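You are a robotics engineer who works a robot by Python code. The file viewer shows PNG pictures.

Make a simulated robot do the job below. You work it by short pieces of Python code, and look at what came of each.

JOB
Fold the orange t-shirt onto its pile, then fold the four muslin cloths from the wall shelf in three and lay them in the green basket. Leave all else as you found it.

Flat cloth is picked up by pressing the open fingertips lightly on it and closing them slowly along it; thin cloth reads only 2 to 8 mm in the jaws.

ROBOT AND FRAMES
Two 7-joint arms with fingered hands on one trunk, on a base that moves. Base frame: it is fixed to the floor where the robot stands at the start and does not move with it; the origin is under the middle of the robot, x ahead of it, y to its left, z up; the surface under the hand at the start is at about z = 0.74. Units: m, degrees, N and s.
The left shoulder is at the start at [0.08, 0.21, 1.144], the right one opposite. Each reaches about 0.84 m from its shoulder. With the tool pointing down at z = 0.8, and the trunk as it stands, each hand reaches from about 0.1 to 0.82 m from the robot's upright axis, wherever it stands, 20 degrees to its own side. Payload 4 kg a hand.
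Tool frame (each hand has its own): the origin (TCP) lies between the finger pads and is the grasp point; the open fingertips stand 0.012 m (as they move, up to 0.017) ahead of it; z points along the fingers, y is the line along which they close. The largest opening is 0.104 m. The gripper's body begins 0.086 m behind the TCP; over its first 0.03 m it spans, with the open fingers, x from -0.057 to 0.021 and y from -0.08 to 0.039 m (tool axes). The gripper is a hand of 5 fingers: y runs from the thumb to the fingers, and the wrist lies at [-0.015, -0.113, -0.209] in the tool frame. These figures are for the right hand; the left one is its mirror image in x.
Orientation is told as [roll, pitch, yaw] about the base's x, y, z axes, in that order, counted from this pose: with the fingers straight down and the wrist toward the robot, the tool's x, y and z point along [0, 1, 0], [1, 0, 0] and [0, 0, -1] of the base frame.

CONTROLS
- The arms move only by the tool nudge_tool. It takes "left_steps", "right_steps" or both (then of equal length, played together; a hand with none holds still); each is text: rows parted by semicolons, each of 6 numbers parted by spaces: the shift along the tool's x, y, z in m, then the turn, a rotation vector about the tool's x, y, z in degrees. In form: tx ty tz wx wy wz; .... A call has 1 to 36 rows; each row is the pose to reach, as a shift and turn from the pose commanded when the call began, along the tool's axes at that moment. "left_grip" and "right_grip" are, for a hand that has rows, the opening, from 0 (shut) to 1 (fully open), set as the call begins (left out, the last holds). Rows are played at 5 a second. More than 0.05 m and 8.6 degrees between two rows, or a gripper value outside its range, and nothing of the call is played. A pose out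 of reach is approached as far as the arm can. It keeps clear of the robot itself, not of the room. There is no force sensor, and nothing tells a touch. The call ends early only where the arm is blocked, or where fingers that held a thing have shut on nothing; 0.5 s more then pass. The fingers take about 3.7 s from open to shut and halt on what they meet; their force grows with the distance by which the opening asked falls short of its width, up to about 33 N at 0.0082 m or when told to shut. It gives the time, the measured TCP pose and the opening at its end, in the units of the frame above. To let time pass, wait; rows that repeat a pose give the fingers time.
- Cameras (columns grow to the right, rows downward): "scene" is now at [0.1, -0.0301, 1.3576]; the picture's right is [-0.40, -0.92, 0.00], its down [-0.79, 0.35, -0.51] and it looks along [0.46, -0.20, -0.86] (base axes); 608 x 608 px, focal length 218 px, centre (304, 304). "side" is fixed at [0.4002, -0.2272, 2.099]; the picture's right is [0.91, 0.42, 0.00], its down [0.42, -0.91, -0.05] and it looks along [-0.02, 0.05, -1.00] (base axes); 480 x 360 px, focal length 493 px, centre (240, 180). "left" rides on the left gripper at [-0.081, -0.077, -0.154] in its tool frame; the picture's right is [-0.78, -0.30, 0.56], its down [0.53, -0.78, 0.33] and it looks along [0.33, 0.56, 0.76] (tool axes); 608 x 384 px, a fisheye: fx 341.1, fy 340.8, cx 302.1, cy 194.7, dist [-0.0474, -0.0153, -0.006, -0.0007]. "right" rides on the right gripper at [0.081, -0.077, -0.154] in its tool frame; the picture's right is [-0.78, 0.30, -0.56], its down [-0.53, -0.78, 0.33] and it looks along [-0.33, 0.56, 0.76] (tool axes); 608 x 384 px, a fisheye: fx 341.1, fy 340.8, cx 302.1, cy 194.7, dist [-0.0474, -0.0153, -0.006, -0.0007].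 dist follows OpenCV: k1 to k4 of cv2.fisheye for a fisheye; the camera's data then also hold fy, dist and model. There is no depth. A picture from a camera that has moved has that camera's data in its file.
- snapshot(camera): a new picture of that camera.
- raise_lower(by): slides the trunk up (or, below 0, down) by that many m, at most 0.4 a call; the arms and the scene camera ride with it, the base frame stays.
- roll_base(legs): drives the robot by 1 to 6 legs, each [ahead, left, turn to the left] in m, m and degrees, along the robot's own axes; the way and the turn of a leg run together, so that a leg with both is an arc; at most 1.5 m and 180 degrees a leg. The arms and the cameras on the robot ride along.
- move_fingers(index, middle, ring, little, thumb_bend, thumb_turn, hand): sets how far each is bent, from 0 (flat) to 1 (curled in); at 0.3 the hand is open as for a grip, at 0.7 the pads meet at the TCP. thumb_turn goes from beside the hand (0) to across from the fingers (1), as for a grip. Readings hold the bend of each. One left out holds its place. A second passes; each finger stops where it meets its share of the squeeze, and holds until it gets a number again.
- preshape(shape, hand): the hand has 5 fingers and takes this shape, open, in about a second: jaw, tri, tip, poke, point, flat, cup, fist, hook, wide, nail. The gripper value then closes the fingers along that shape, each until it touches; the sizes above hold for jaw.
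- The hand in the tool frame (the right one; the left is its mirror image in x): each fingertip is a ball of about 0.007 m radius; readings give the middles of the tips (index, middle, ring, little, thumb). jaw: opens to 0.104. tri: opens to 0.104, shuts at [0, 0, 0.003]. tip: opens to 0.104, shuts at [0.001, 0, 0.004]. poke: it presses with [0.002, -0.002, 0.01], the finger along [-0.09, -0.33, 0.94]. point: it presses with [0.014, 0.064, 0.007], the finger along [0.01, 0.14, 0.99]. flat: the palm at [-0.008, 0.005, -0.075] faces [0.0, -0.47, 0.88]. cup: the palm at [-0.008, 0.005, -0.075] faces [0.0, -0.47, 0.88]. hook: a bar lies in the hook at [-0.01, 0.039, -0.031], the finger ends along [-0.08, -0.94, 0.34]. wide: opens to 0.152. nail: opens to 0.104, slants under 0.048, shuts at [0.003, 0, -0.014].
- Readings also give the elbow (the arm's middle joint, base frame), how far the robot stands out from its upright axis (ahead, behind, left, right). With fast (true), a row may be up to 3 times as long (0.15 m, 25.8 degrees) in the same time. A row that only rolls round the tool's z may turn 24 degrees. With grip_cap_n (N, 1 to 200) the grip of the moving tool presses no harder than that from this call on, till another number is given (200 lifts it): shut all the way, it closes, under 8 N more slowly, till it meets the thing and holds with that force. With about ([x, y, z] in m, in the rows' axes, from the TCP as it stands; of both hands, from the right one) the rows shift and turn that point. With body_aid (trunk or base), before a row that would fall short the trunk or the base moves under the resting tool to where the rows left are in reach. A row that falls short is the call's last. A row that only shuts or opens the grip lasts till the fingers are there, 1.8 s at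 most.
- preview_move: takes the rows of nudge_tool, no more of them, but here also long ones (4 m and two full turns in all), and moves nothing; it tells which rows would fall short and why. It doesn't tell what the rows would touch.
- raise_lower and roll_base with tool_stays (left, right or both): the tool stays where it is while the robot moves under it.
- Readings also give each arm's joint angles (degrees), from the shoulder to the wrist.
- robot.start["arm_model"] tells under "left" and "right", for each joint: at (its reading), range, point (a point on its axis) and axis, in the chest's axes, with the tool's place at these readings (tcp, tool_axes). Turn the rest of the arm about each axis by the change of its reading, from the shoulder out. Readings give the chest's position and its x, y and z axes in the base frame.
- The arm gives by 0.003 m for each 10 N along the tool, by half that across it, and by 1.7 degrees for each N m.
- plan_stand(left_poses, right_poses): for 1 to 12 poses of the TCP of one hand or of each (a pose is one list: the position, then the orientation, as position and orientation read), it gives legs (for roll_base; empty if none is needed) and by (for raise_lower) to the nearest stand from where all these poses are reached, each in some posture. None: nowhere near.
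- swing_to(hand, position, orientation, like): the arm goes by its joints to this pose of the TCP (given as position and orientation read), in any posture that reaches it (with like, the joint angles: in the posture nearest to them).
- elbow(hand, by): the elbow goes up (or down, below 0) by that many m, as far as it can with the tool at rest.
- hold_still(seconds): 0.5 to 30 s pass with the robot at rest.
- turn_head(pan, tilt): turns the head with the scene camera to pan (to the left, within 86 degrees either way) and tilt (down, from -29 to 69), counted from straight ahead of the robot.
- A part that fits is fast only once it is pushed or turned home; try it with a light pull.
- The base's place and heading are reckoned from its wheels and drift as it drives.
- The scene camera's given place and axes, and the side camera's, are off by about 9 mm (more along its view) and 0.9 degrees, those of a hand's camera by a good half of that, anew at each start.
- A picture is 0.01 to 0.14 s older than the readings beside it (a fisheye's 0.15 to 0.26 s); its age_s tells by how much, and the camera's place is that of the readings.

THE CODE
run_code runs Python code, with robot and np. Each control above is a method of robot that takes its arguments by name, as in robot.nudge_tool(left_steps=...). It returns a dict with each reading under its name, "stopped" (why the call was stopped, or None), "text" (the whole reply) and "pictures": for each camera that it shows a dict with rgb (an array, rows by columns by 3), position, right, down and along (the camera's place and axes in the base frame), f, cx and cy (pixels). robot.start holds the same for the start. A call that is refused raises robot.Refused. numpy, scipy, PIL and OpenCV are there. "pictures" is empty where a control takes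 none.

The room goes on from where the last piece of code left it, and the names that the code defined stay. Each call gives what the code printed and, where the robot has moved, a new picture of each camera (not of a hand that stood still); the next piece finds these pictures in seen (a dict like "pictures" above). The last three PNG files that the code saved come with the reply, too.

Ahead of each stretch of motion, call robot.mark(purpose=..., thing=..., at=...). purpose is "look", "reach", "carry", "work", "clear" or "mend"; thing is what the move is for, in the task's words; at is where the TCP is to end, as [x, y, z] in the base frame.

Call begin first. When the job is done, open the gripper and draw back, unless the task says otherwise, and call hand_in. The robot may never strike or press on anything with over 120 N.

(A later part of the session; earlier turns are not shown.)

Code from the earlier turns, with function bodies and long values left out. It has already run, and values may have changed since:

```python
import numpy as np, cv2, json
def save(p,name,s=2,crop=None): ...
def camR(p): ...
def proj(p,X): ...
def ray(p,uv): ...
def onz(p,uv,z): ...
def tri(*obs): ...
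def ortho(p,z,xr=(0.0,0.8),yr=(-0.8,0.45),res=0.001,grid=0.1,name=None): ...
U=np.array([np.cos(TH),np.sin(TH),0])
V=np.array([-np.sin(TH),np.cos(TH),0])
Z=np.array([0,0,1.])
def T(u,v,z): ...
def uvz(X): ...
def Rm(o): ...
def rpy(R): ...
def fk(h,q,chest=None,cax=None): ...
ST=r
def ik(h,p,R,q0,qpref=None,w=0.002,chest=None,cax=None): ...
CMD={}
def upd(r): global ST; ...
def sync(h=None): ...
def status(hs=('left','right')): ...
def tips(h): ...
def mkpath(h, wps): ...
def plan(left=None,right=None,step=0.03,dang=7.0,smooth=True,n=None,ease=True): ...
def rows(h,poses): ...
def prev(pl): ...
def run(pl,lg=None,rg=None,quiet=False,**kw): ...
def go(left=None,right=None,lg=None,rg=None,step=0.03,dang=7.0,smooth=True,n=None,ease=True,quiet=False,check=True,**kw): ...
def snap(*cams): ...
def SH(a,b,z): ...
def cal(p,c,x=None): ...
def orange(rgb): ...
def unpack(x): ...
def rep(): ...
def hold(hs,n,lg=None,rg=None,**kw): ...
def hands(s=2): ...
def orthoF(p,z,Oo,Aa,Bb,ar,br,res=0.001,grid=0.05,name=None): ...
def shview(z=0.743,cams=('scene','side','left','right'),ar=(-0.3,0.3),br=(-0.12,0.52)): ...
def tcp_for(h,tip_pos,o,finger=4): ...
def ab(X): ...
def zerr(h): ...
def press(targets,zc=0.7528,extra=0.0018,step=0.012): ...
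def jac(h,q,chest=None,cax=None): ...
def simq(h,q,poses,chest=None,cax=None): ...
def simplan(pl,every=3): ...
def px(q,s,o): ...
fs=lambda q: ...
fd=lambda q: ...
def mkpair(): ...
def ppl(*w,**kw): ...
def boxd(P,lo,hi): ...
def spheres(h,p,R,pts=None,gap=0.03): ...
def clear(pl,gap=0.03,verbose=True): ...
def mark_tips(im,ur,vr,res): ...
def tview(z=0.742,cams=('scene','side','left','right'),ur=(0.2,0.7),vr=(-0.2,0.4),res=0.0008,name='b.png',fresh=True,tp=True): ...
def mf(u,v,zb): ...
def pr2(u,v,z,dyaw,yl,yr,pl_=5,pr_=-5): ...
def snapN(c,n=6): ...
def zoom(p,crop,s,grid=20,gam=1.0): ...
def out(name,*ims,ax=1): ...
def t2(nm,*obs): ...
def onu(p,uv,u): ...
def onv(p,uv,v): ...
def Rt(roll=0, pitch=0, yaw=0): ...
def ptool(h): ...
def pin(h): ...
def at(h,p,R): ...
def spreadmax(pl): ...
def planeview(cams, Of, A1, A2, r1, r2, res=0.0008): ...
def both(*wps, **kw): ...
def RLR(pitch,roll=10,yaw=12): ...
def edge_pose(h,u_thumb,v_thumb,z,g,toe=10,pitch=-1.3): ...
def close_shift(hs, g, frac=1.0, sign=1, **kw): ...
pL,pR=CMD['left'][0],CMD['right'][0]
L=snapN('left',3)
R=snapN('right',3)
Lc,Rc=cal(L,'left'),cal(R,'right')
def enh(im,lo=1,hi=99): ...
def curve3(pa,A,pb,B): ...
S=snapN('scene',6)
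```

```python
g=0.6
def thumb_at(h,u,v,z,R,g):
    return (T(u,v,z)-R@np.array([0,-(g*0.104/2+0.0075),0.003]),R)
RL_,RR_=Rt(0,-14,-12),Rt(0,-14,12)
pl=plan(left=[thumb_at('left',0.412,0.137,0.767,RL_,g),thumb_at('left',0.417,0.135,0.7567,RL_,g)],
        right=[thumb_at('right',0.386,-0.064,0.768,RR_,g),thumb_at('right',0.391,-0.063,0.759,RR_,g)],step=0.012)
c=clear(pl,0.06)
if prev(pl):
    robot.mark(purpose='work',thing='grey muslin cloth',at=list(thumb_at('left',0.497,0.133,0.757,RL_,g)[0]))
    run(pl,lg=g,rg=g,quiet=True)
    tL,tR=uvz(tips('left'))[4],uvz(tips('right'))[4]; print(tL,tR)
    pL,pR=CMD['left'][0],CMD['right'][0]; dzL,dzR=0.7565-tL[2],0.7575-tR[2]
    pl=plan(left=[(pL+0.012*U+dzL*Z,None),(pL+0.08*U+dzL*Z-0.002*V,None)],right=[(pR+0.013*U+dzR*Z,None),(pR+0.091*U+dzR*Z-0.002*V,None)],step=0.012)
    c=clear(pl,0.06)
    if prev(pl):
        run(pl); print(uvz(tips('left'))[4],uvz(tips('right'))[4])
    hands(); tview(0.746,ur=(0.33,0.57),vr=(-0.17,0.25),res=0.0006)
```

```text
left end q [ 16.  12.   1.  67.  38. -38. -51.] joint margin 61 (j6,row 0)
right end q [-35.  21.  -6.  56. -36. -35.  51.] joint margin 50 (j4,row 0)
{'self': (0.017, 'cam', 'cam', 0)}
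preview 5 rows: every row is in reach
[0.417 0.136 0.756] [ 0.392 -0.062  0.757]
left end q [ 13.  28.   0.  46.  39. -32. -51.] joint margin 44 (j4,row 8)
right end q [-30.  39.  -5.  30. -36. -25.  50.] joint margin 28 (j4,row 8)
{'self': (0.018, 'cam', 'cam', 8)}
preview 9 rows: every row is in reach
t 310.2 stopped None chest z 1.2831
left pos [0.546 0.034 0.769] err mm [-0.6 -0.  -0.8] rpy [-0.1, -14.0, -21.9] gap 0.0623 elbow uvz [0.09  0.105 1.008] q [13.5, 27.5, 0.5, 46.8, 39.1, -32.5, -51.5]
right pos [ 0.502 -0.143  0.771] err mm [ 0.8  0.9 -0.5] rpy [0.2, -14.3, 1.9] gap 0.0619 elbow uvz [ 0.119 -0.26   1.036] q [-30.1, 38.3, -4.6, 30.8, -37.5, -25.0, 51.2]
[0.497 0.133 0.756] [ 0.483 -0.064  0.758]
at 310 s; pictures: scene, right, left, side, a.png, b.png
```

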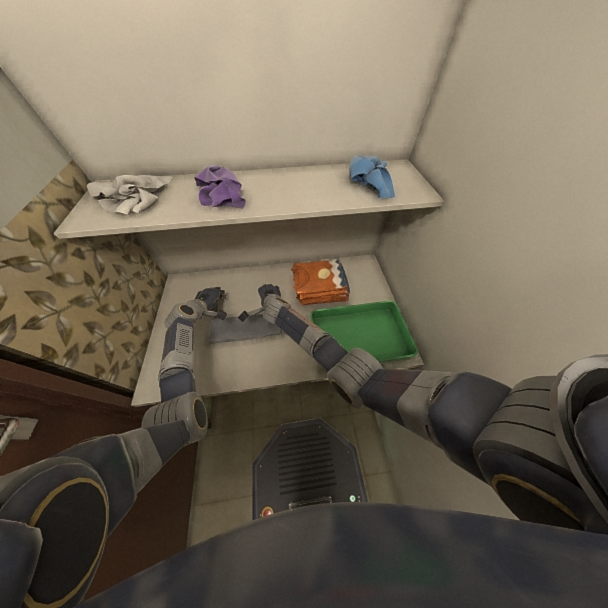

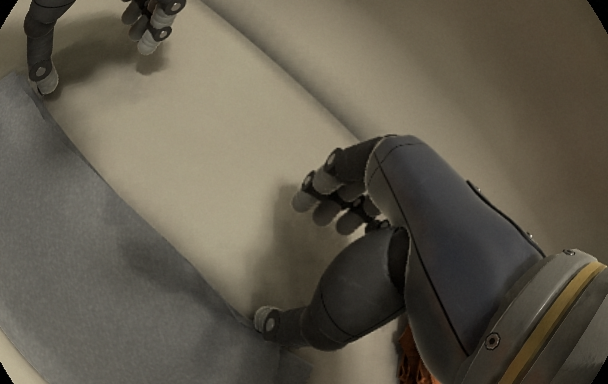

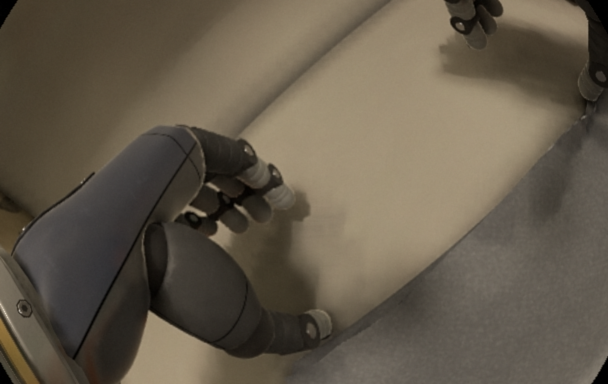

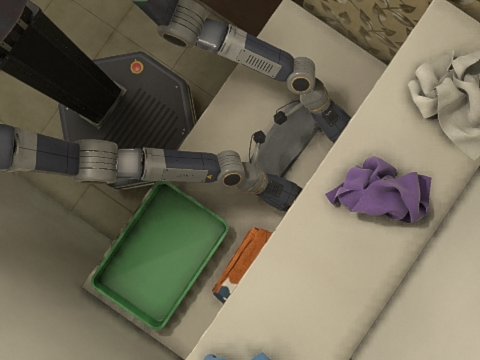

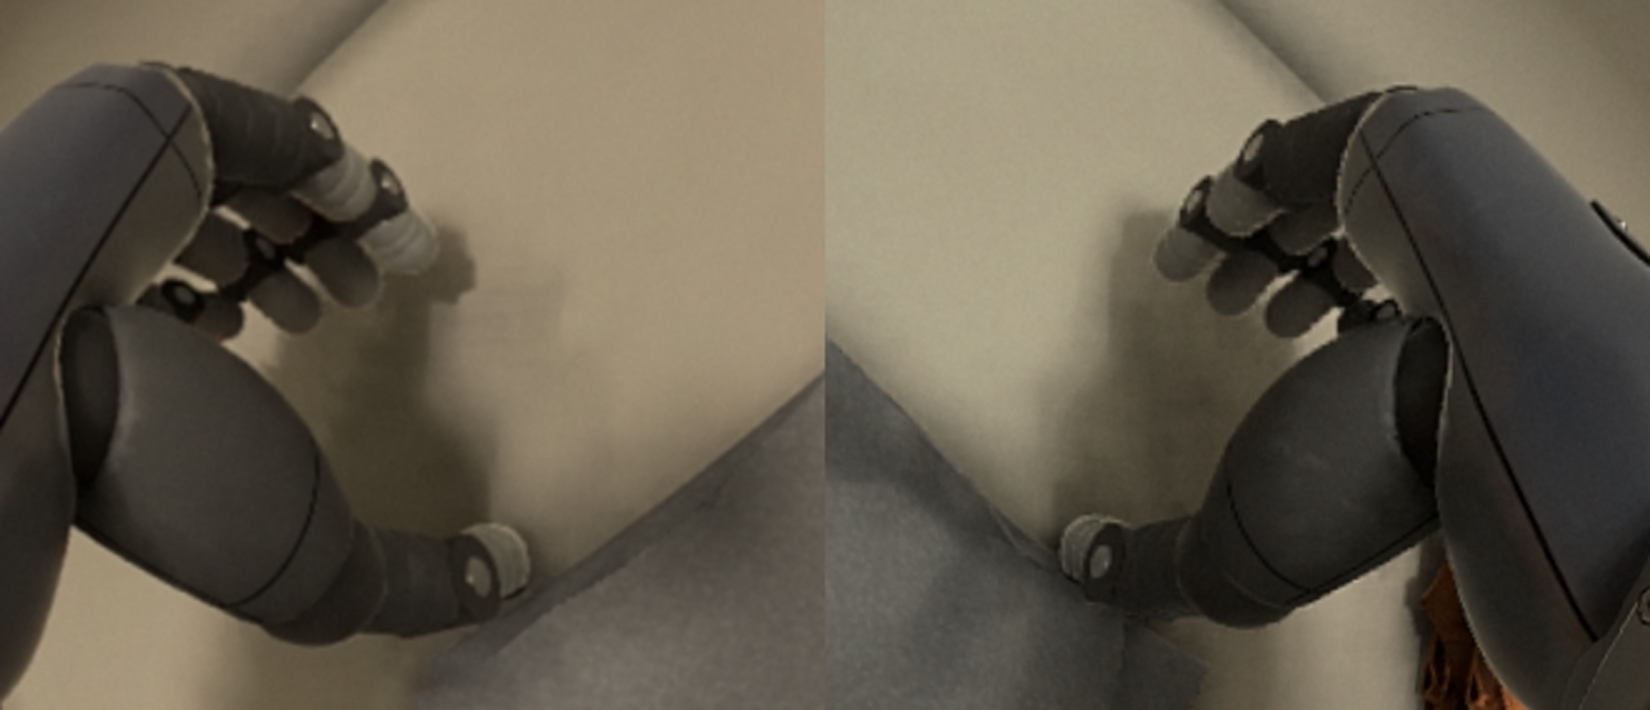

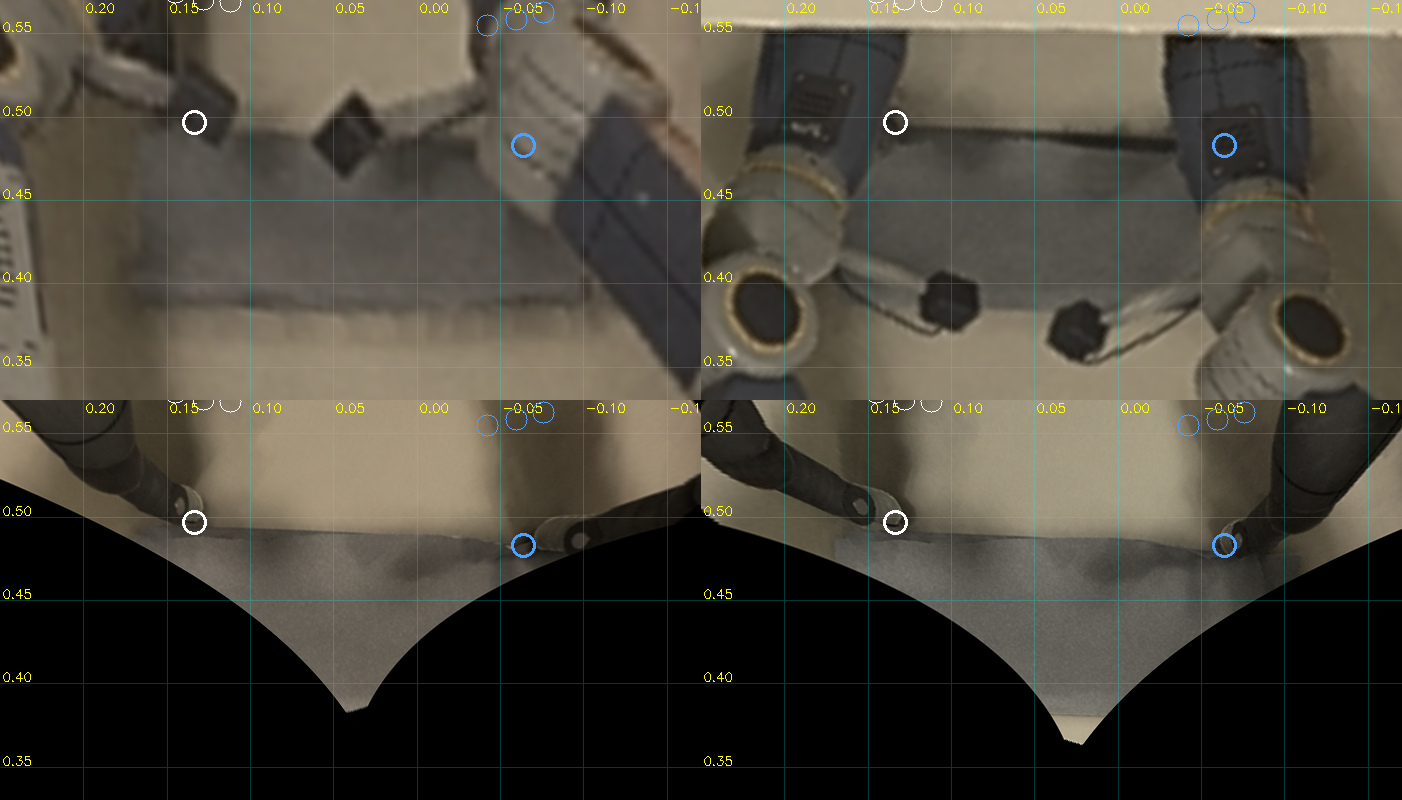

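```python
status()
g=0.35
def mid_at(h,u,v,z,R,g):
    # pose that puts the point midway between index and middle tips at (u,v), TCP height z
    sx=1 if h=='right' else -1
    p=T(u,v,0)-R@np.array([-0.0025*sx,g*0.104/2+0.0075,0.004]); p[2]=z; return p,R
RL_,RR_=Rt(-7,1.8,-15),Rt(0,3.3,0)
eL=mid_at('left',0.502,0.117,0.772,RL_,g); eR=mid_at('right',0.493,-0.060,0.772,RR_,g)
pL,pR=CMD['left'][0],CMD['right'][0]
pl=plan(left=[(pL+0.016*Z-0.012*U,Rt(-2,-9,-13)),eL],right=[(pR+0.016*Z-0.012*U,Rt(0,-9,9)),eR],step=0.018)
c=clear(pl,0.04)
if prev(pl):
    robot.mark(purpose='reach',thing='grey muslin cloth',at=list(eL[0]-0.018*Z))
    run(pl,lg=g,rg=g)
    for h in('left','right'): print(uvz(tips(h)).round(4).tolist())
    hands(); tview(0.746,ur=(0.35,0.55),vr=(-0.15,0.21),res=0.0005)
```

```text
t 310.2 stopped None chest z 1.2831
left pos [0.546 0.034 0.769] err mm [-0.6 -0.  -0.8] rpy [-0.1, -14.0, -21.9] gap 0.0623 elbow uvz [0.09  0.105 1.008] q [13.5, 27.5, 0.5, 46.8, 39.1, -32.5, -51.5]
right pos [ 0.502 -0.143  0.771] err mm [ 0.8  0.9 -0.5] rpy [0.2, -14.3, 1.9] gap 0.0619 elbow uvz [ 0.119 -0.26   1.036] q [-30.1, 38.3, -4.6, 30.8, -37.5, -25.0, 51.2]
left end q [ 16.  29.  -0.  52.  27. -55. -38.] joint margin 48 (j4,row 0)
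right end q [-35.  41.  -0.  34. -24. -49.  46.] joint margin 32 (j4,row 4)
{'self': (0.004, 'cam', 'cam', 4)}
preview 5 rows: every row is in reach
t 311.9 stopped None chest z 1.2831
left pos [0.49  0.04  0.771] err mm [-0.4  0.3 -0.8] rpy [-7.3, 1.8, -25.0] gap 0.0371 elbow uvz [0.093 0.11  1.01 ] q [15.9, 28.3, -0.5, 52.7, 27.7, -55.3, -38.7]
right pos [ 0.452 -0.135  0.771] err mm [ 1.2  0.9 -1. ] rpy [0.1, 3.4, -10.1] gap 0.0362 elbow uvz [ 0.121 -0.24   1.045] q [-34.8, 41.4, -0.1, 33.9, -24.7, -49.2, 47.0]
[[0.4988, 0.1093, 0.7672], [0.5024, 0.1256, 0.7655], [0.5084, 0.142, 0.7668], [0.5147, 0.1568, 0.7763], [0.451, 0.1285, 0.7691]]
[[0.4933, -0.0505, 0.7652], [0.4938, -0.0675, 0.7654], [0.4939, -0.0847, 0.7698], [0.496, -0.0984, 0.7816], [0.4424, -0.0563, 0.7698]]
at 312 s; pictures: scene, right, left, side, a.png, b.png
```

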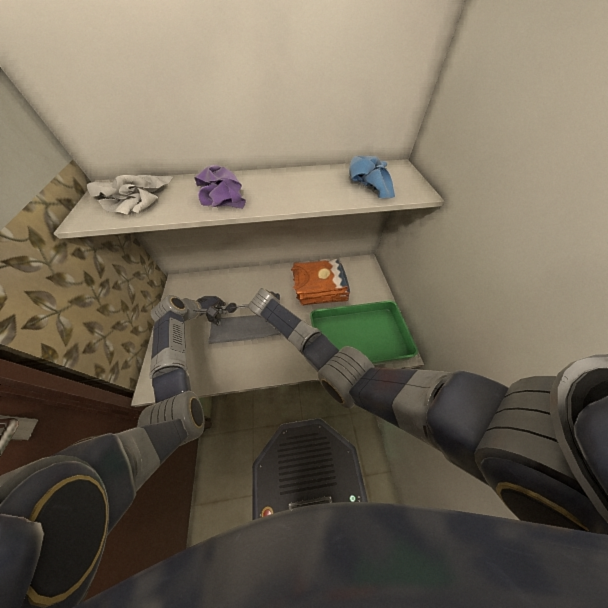

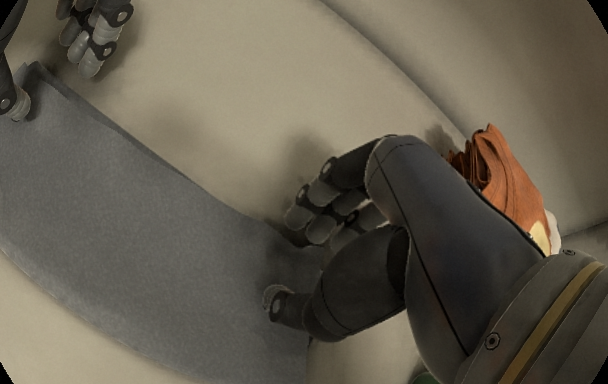

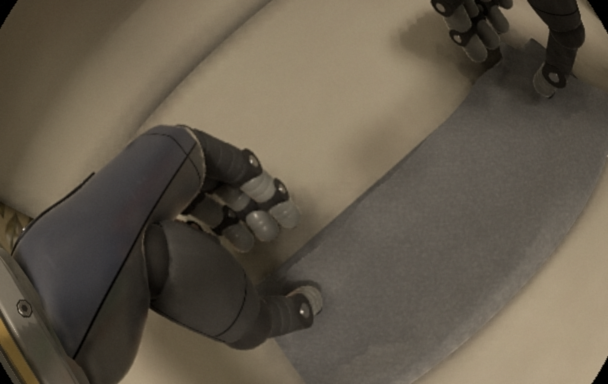

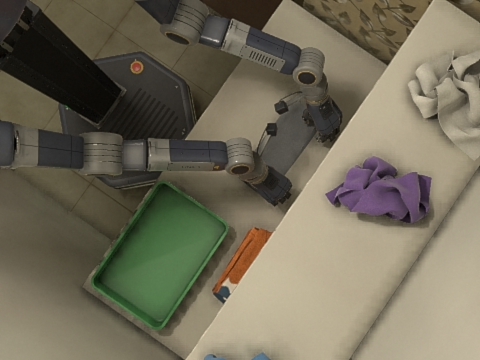

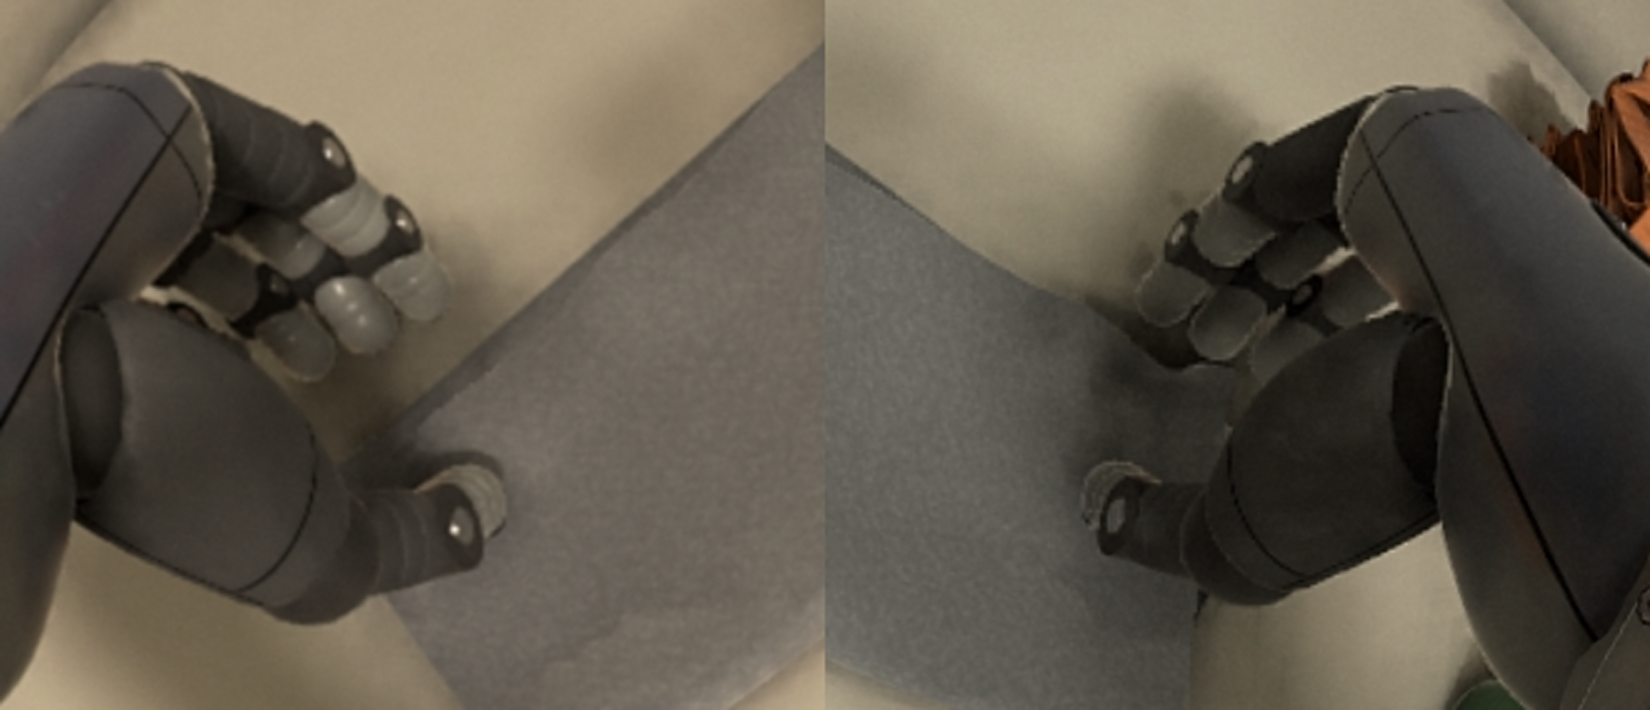

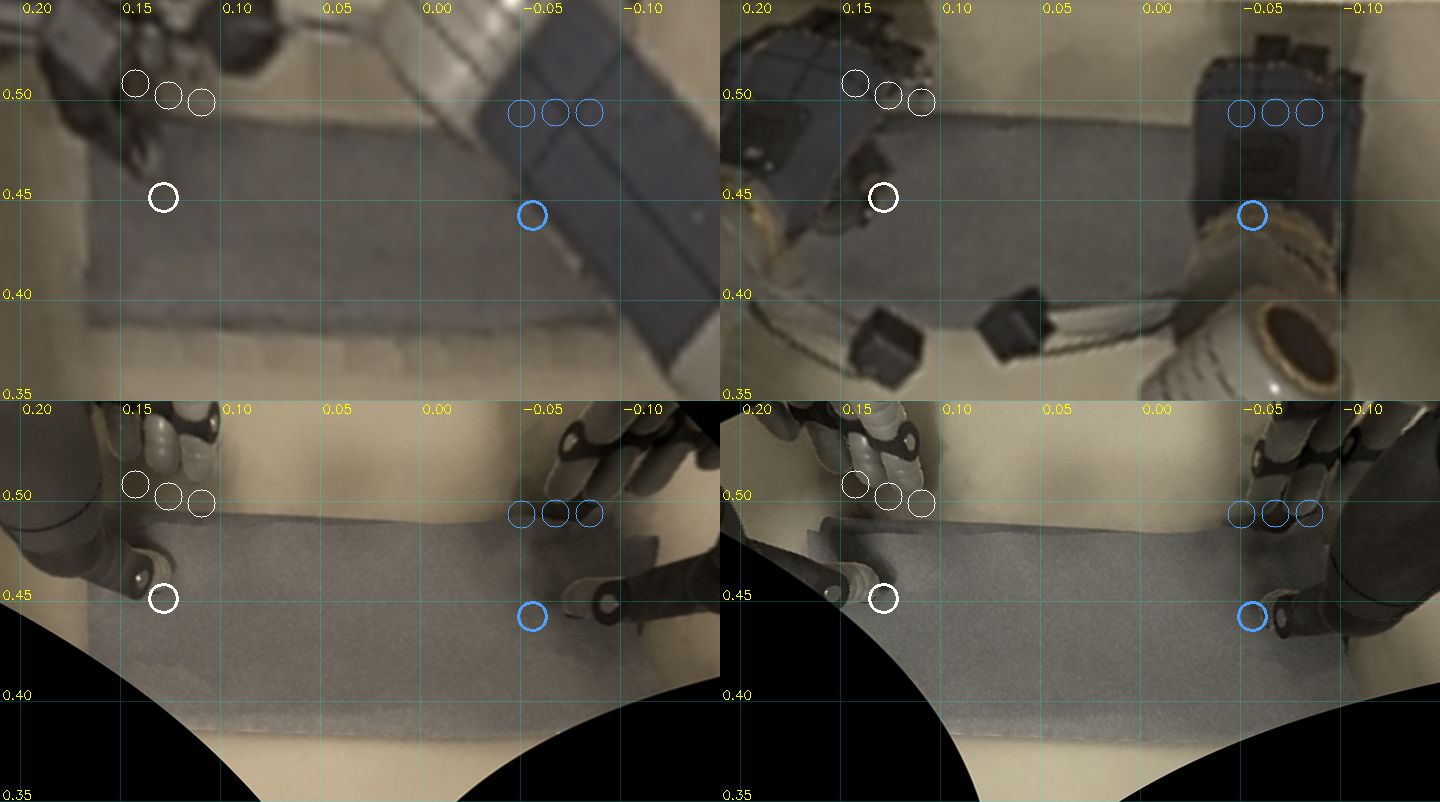

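```python
ZC={'left':0.7487,'right':0.7496}   # fingertip centre height when it touches the bare table
def touch(tg,which,give=0.0009,zc=None,step=0.012):
    kw={}
    for h,p in tg.items():
        t=uvz(tips(h))[:,2]; z=t[:3].min() if which=='f' else t[4]
        p=np.array(CMD[h][0] if p is None else p,float); p[2]=CMD[h][0][2]-(z-(zc or ZC)[h])-give; kw[h]=[(p,None)]
    e0={h:zerr(h) for h in tg}; ok=go(**kw,step=step,quiet=True,check=False)
    for h in tg: print(h,'give mm %.1f'%((zerr(h)-e0[h])*1000),uvz(tips(h)).round(4).tolist())
    return ok
def show(hs=('left','right')):
    for h in hs: print(h,'gap',ST[h+'_finger_gap'],'zerr %.4f'%zerr(h),uvz(tips(h)).round(4).tolist())
touch({'left':CMD['left'][0]+0.002*U,'right':CMD['right'][0]+0.003*U},'f')
close_shift(['left','right'],g,sign=-1,frac=0.8,grip_cap_n=25); show()
hands(); tview(0.746,ur=(0.35,0.55),vr=(-0.15,0.21),res=0.0005)
```

```text
left give mm 0.6 [[0.5017, 0.1092, 0.7501], [0.5053, 0.1255, 0.7484], [0.5113, 0.1419, 0.7497], [0.5176, 0.1567, 0.7592], [0.4539, 0.1283, 0.752]]
right give mm 0.6 [[0.4963, -0.0509, 0.7494], [0.4969, -0.0679, 0.7495], [0.4969, -0.0851, 0.754], [0.499, -0.0988, 0.7658], [0.4454, -0.0567, 0.7538]]
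left gap 0.0 zerr 0.0007 [[0.4668, 0.1181, 0.7514], [0.4704, 0.1352, 0.7484], [0.4728, 0.1523, 0.7501], [0.4799, 0.1667, 0.762], [0.4562, 0.1282, 0.7515]]
right gap 0.0 zerr 0.0000 [[0.4615, -0.0493, 0.7502], [0.4613, -0.0678, 0.7513], [0.4585, -0.0835, 0.7541], [0.4599, -0.0992, 0.7673], [0.4466, -0.0567, 0.7516]]
at 316 s; pictures: scene, right, left, side, a.png, b.png
```

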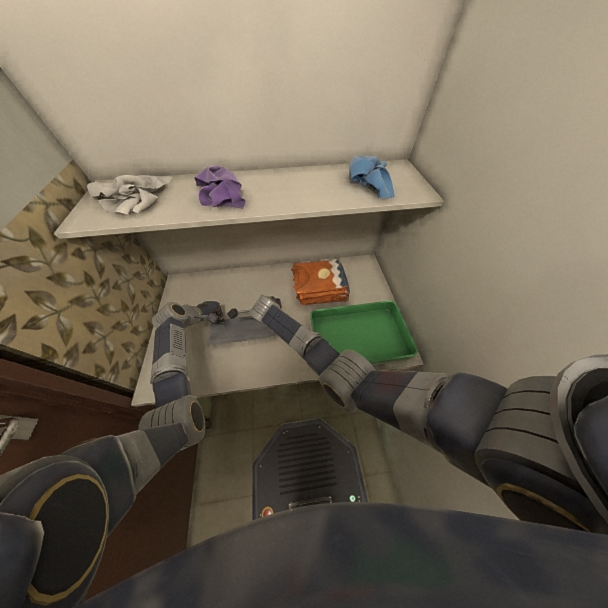

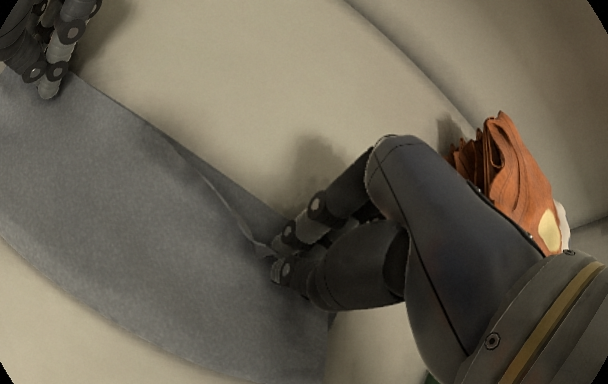

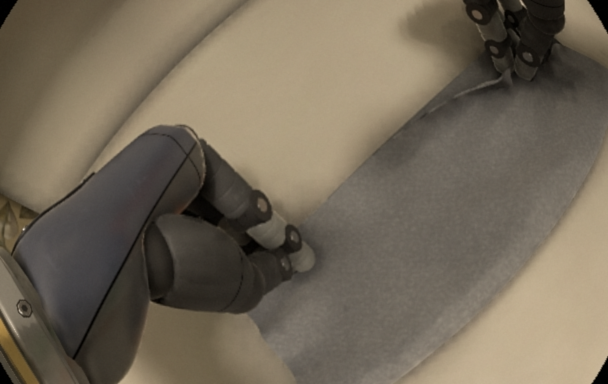

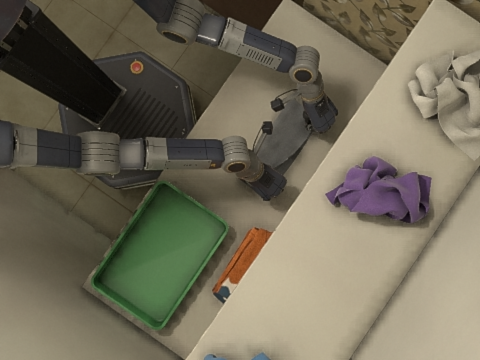

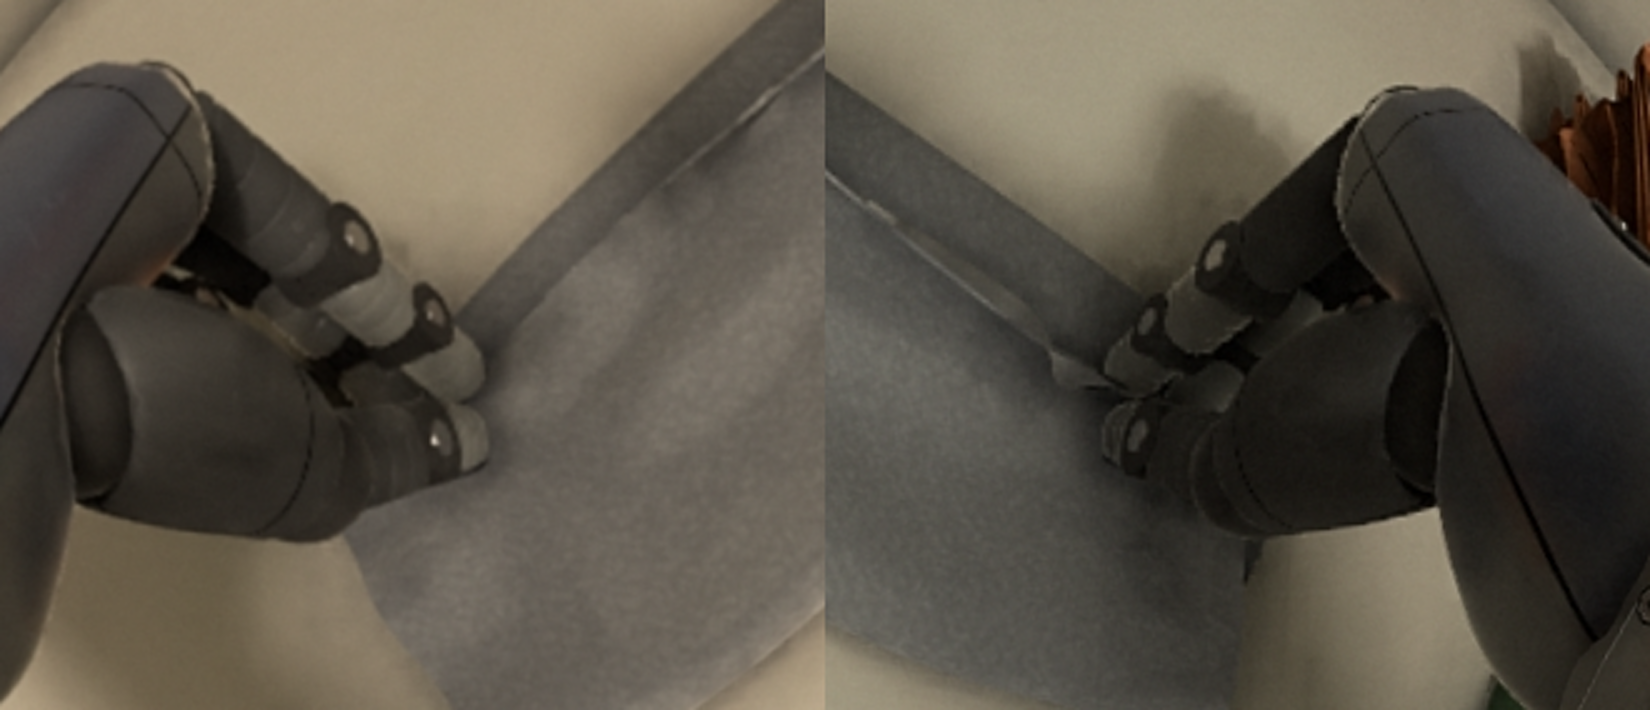

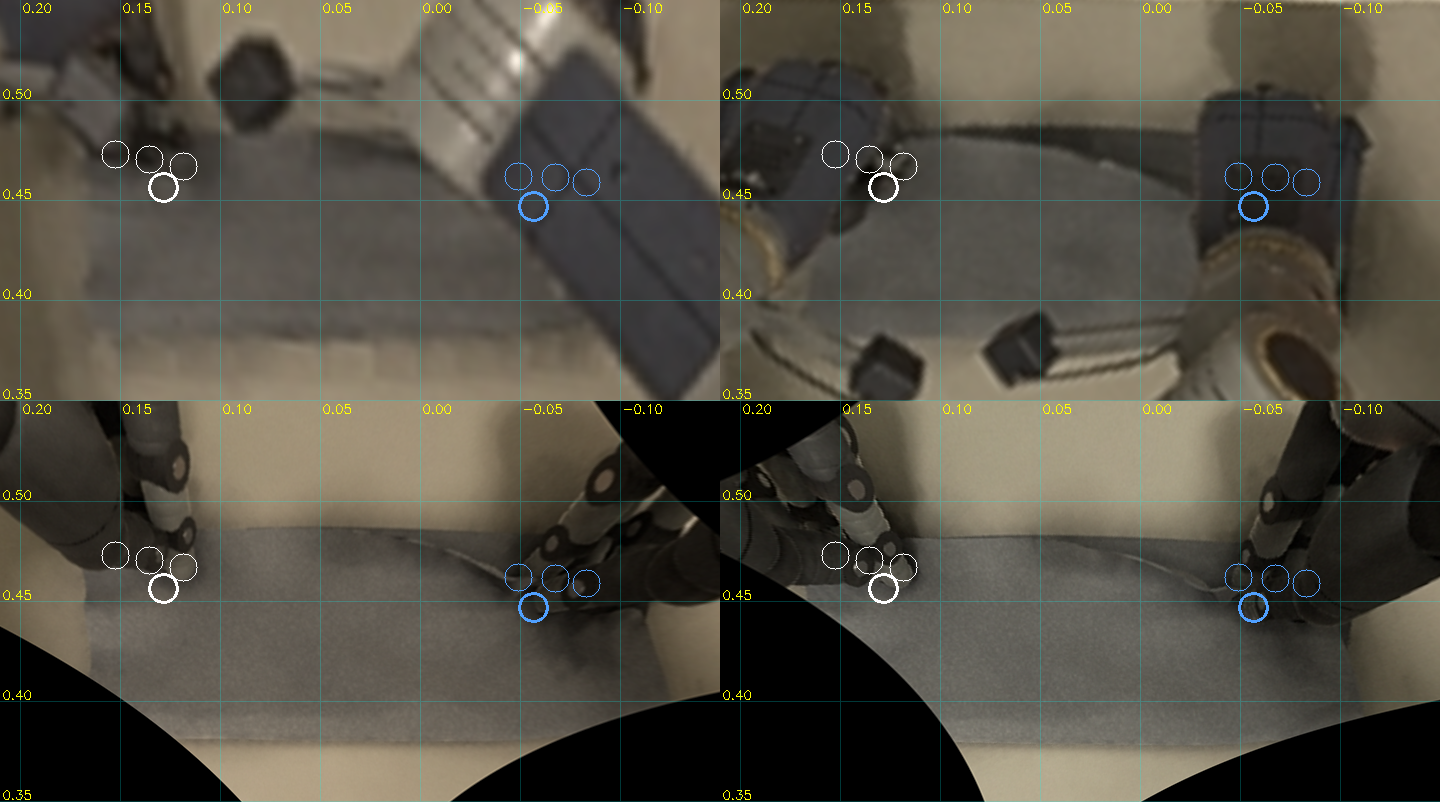

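```python
robot.mark(purpose='mend',thing='grey muslin cloth',at=list(CMD['left'][0]))
g=0.3; d=g*0.104/2*0.9; n=6; pl={}
for h in('left','right'):
    p,R=CMD[h]; y=R[:,1].copy(); y[2]=0; y/=np.linalg.norm(y)
    pl[h]=[(p+y*d*min(1,(i+1)/n)+0.0012*Z*(i+1)/n,R) for i in range(n)]
run(pl,g,g,quiet=True); show()
hands(); tview(0.746,ur=(0.35,0.55),vr=(-0.15,0.21),res=0.0005)
```

```text
left gap 0.0322 zerr -0.0006 [[0.4987, 0.1094, 0.7508], [0.5033, 0.1262, 0.7496], [0.507, 0.1416, 0.7502], [0.5139, 0.1575, 0.7612], [0.4553, 0.1273, 0.752]]
right gap 0.034 zerr -0.0005 [[0.4946, -0.0509, 0.7517], [0.4943, -0.0679, 0.7514], [0.4958, -0.0833, 0.755], [0.4988, -0.0981, 0.7675], [0.4475, -0.0561, 0.755]]
at 317 s; pictures: scene, right, left, side, a.png, b.png
```

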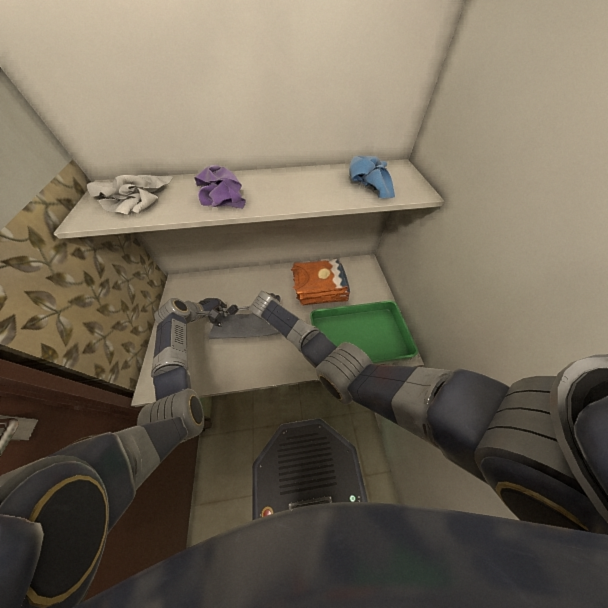

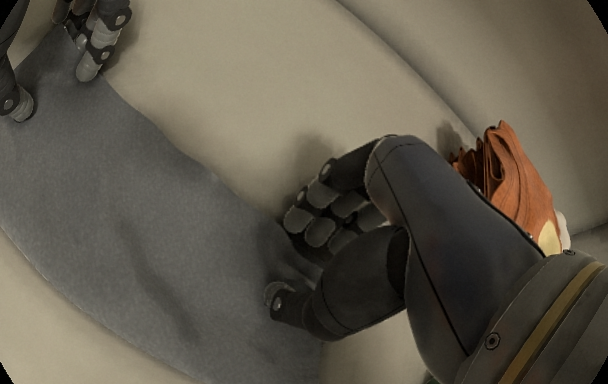

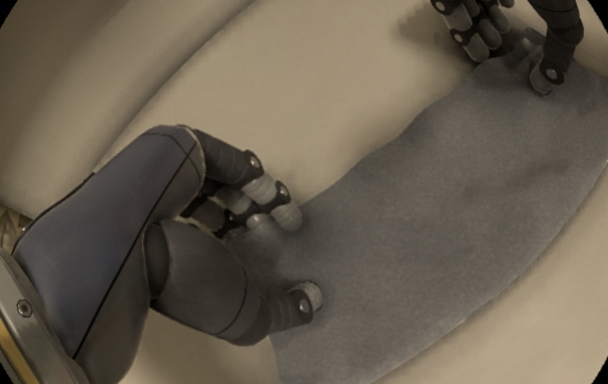

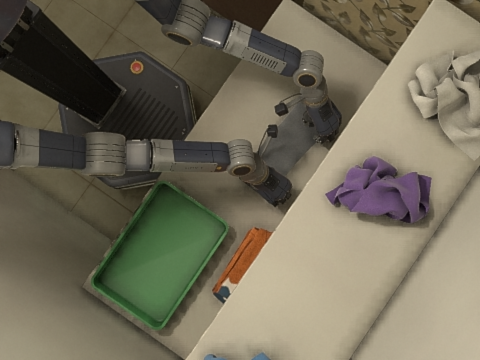

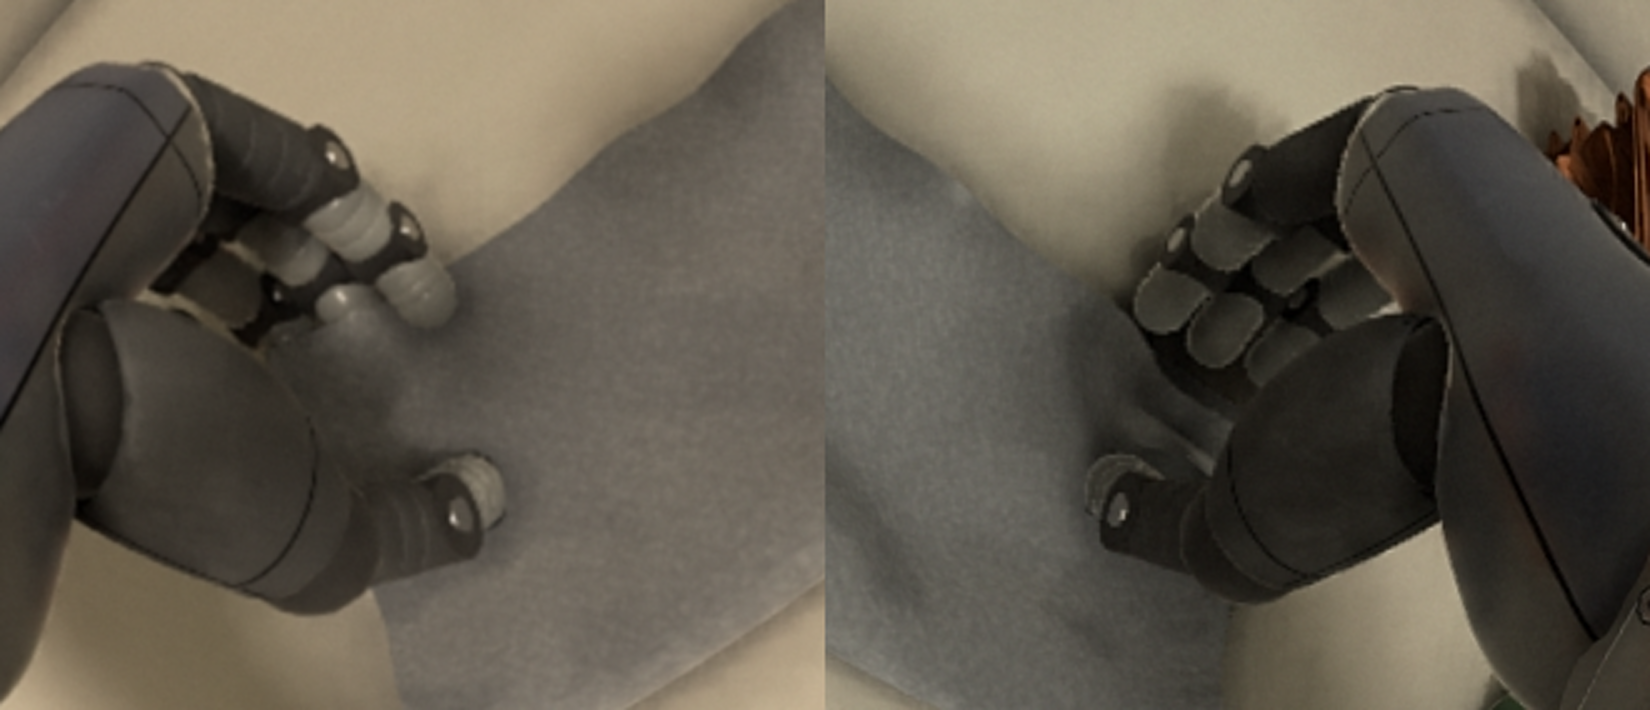

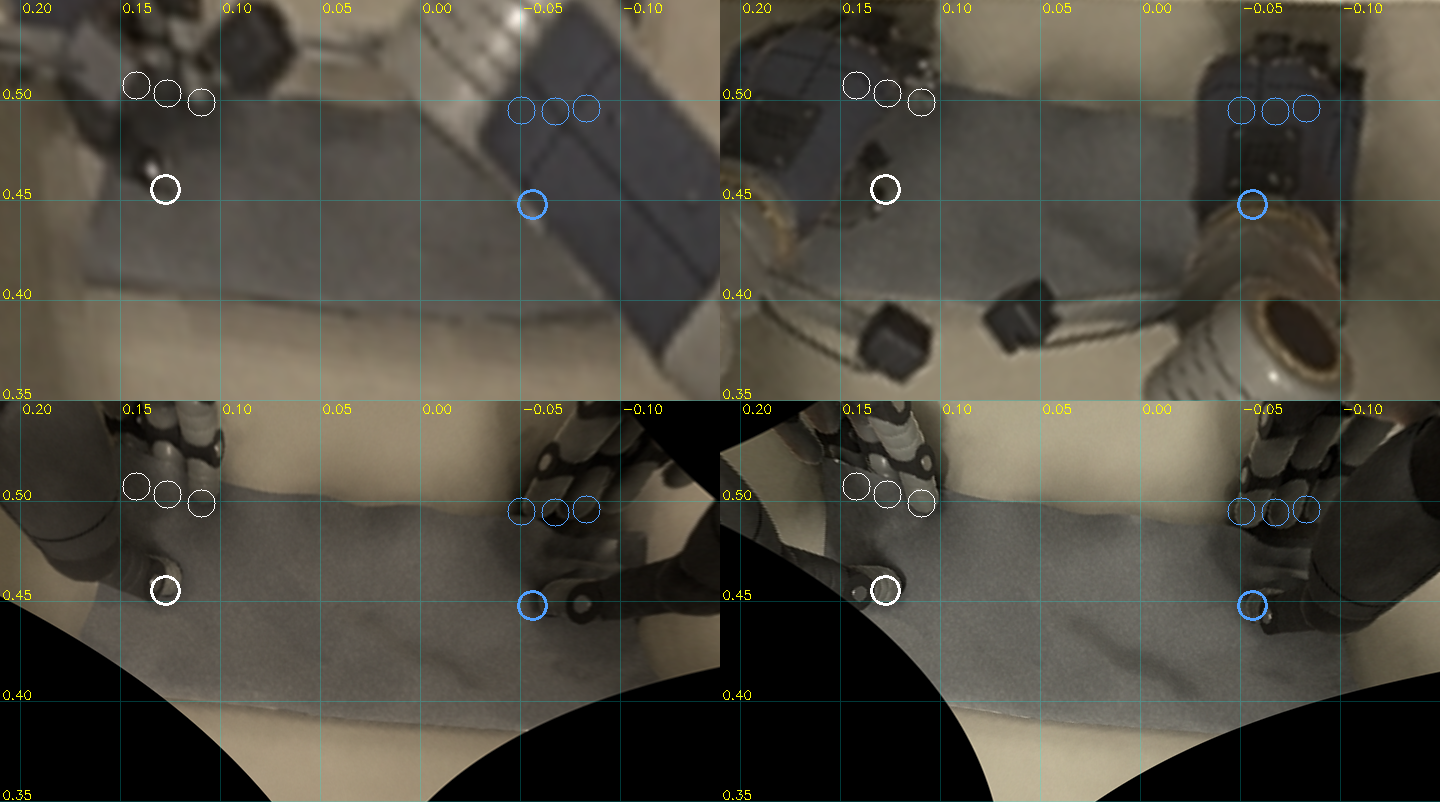

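```python
pL,pR=CMD['left'][0],CMD['right'][0]
RL_,RR_=Rt(-3,-14,-22),Rt(3,-14,22)
g=0.55
eL=mid_at('left',0.455,0.112,0.785,RL_,g); eR=mid_at('right',0.44,-0.048,0.785,RR_,g)
pl=plan(left=[(pL+0.006*U+0.008*Z,None),(pL+0.008*U+0.03*Z,Rt(-5,-3,-17)),eL],right=[(pR+0.002*U+0.008*Z,None),(pR+0.03*Z,Rt(1,-3,8)),eR],step=0.016)
c=clear(pl,0.05)
if prev(pl):
    run(pl,lg=g,rg=g); show()
    hands(); tview(0.746,ur=(0.35,0.55),vr=(-0.15,0.21),res=0.0005)
```

```text
left end q [ 21.  10.   2.  71.  46. -53. -64.] joint margin 46 (j4,row 0)
right end q [-31.  15.  -5.  66. -14. -31.  23.] joint margin 28 (j4,row 0)
{'self': (0.004, 'cam', 'cam', 0)}
preview 8 rows: every row is in reach
t 319.3 stopped None chest z 1.2832
left pos [0.435 0.051 0.784] err mm [-0.4  0.1 -0.6] rpy [-2.9, -14.1, -31.9] gap 0.0562 elbow uvz [0.005 0.088 0.985] q [21.3, 10.3, 2.5, 71.1, 46.6, -52.9, -64.8]
right pos [ 0.39  -0.126  0.785] err mm [ 0.5  1.  -0.4] rpy [3.2, -14.1, 11.9] gap 0.0562 elbow uvz [ 0.021 -0.316  0.988] q [-30.7, 14.8, -5.2, 66.0, -14.5, -30.9, 24.1]
left gap 0.0562 zerr -0.0006 [[0.4508, 0.1051, 0.7894], [0.4577, 0.1193, 0.789], [0.4636, 0.1349, 0.7904], [0.4685, 0.1508, 0.8041], [0.388, 0.1371, 0.7728]]
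right gap 0.0562 zerr -0.0004 [[0.4375, -0.0396, 0.7895], [0.4434, -0.0545, 0.789], [0.4482, -0.0701, 0.7915], [0.4539, -0.0868, 0.8023], [0.3731, -0.0712, 0.7744]]
at 319 s; pictures: scene, right, left, side, a.png, b.png
```

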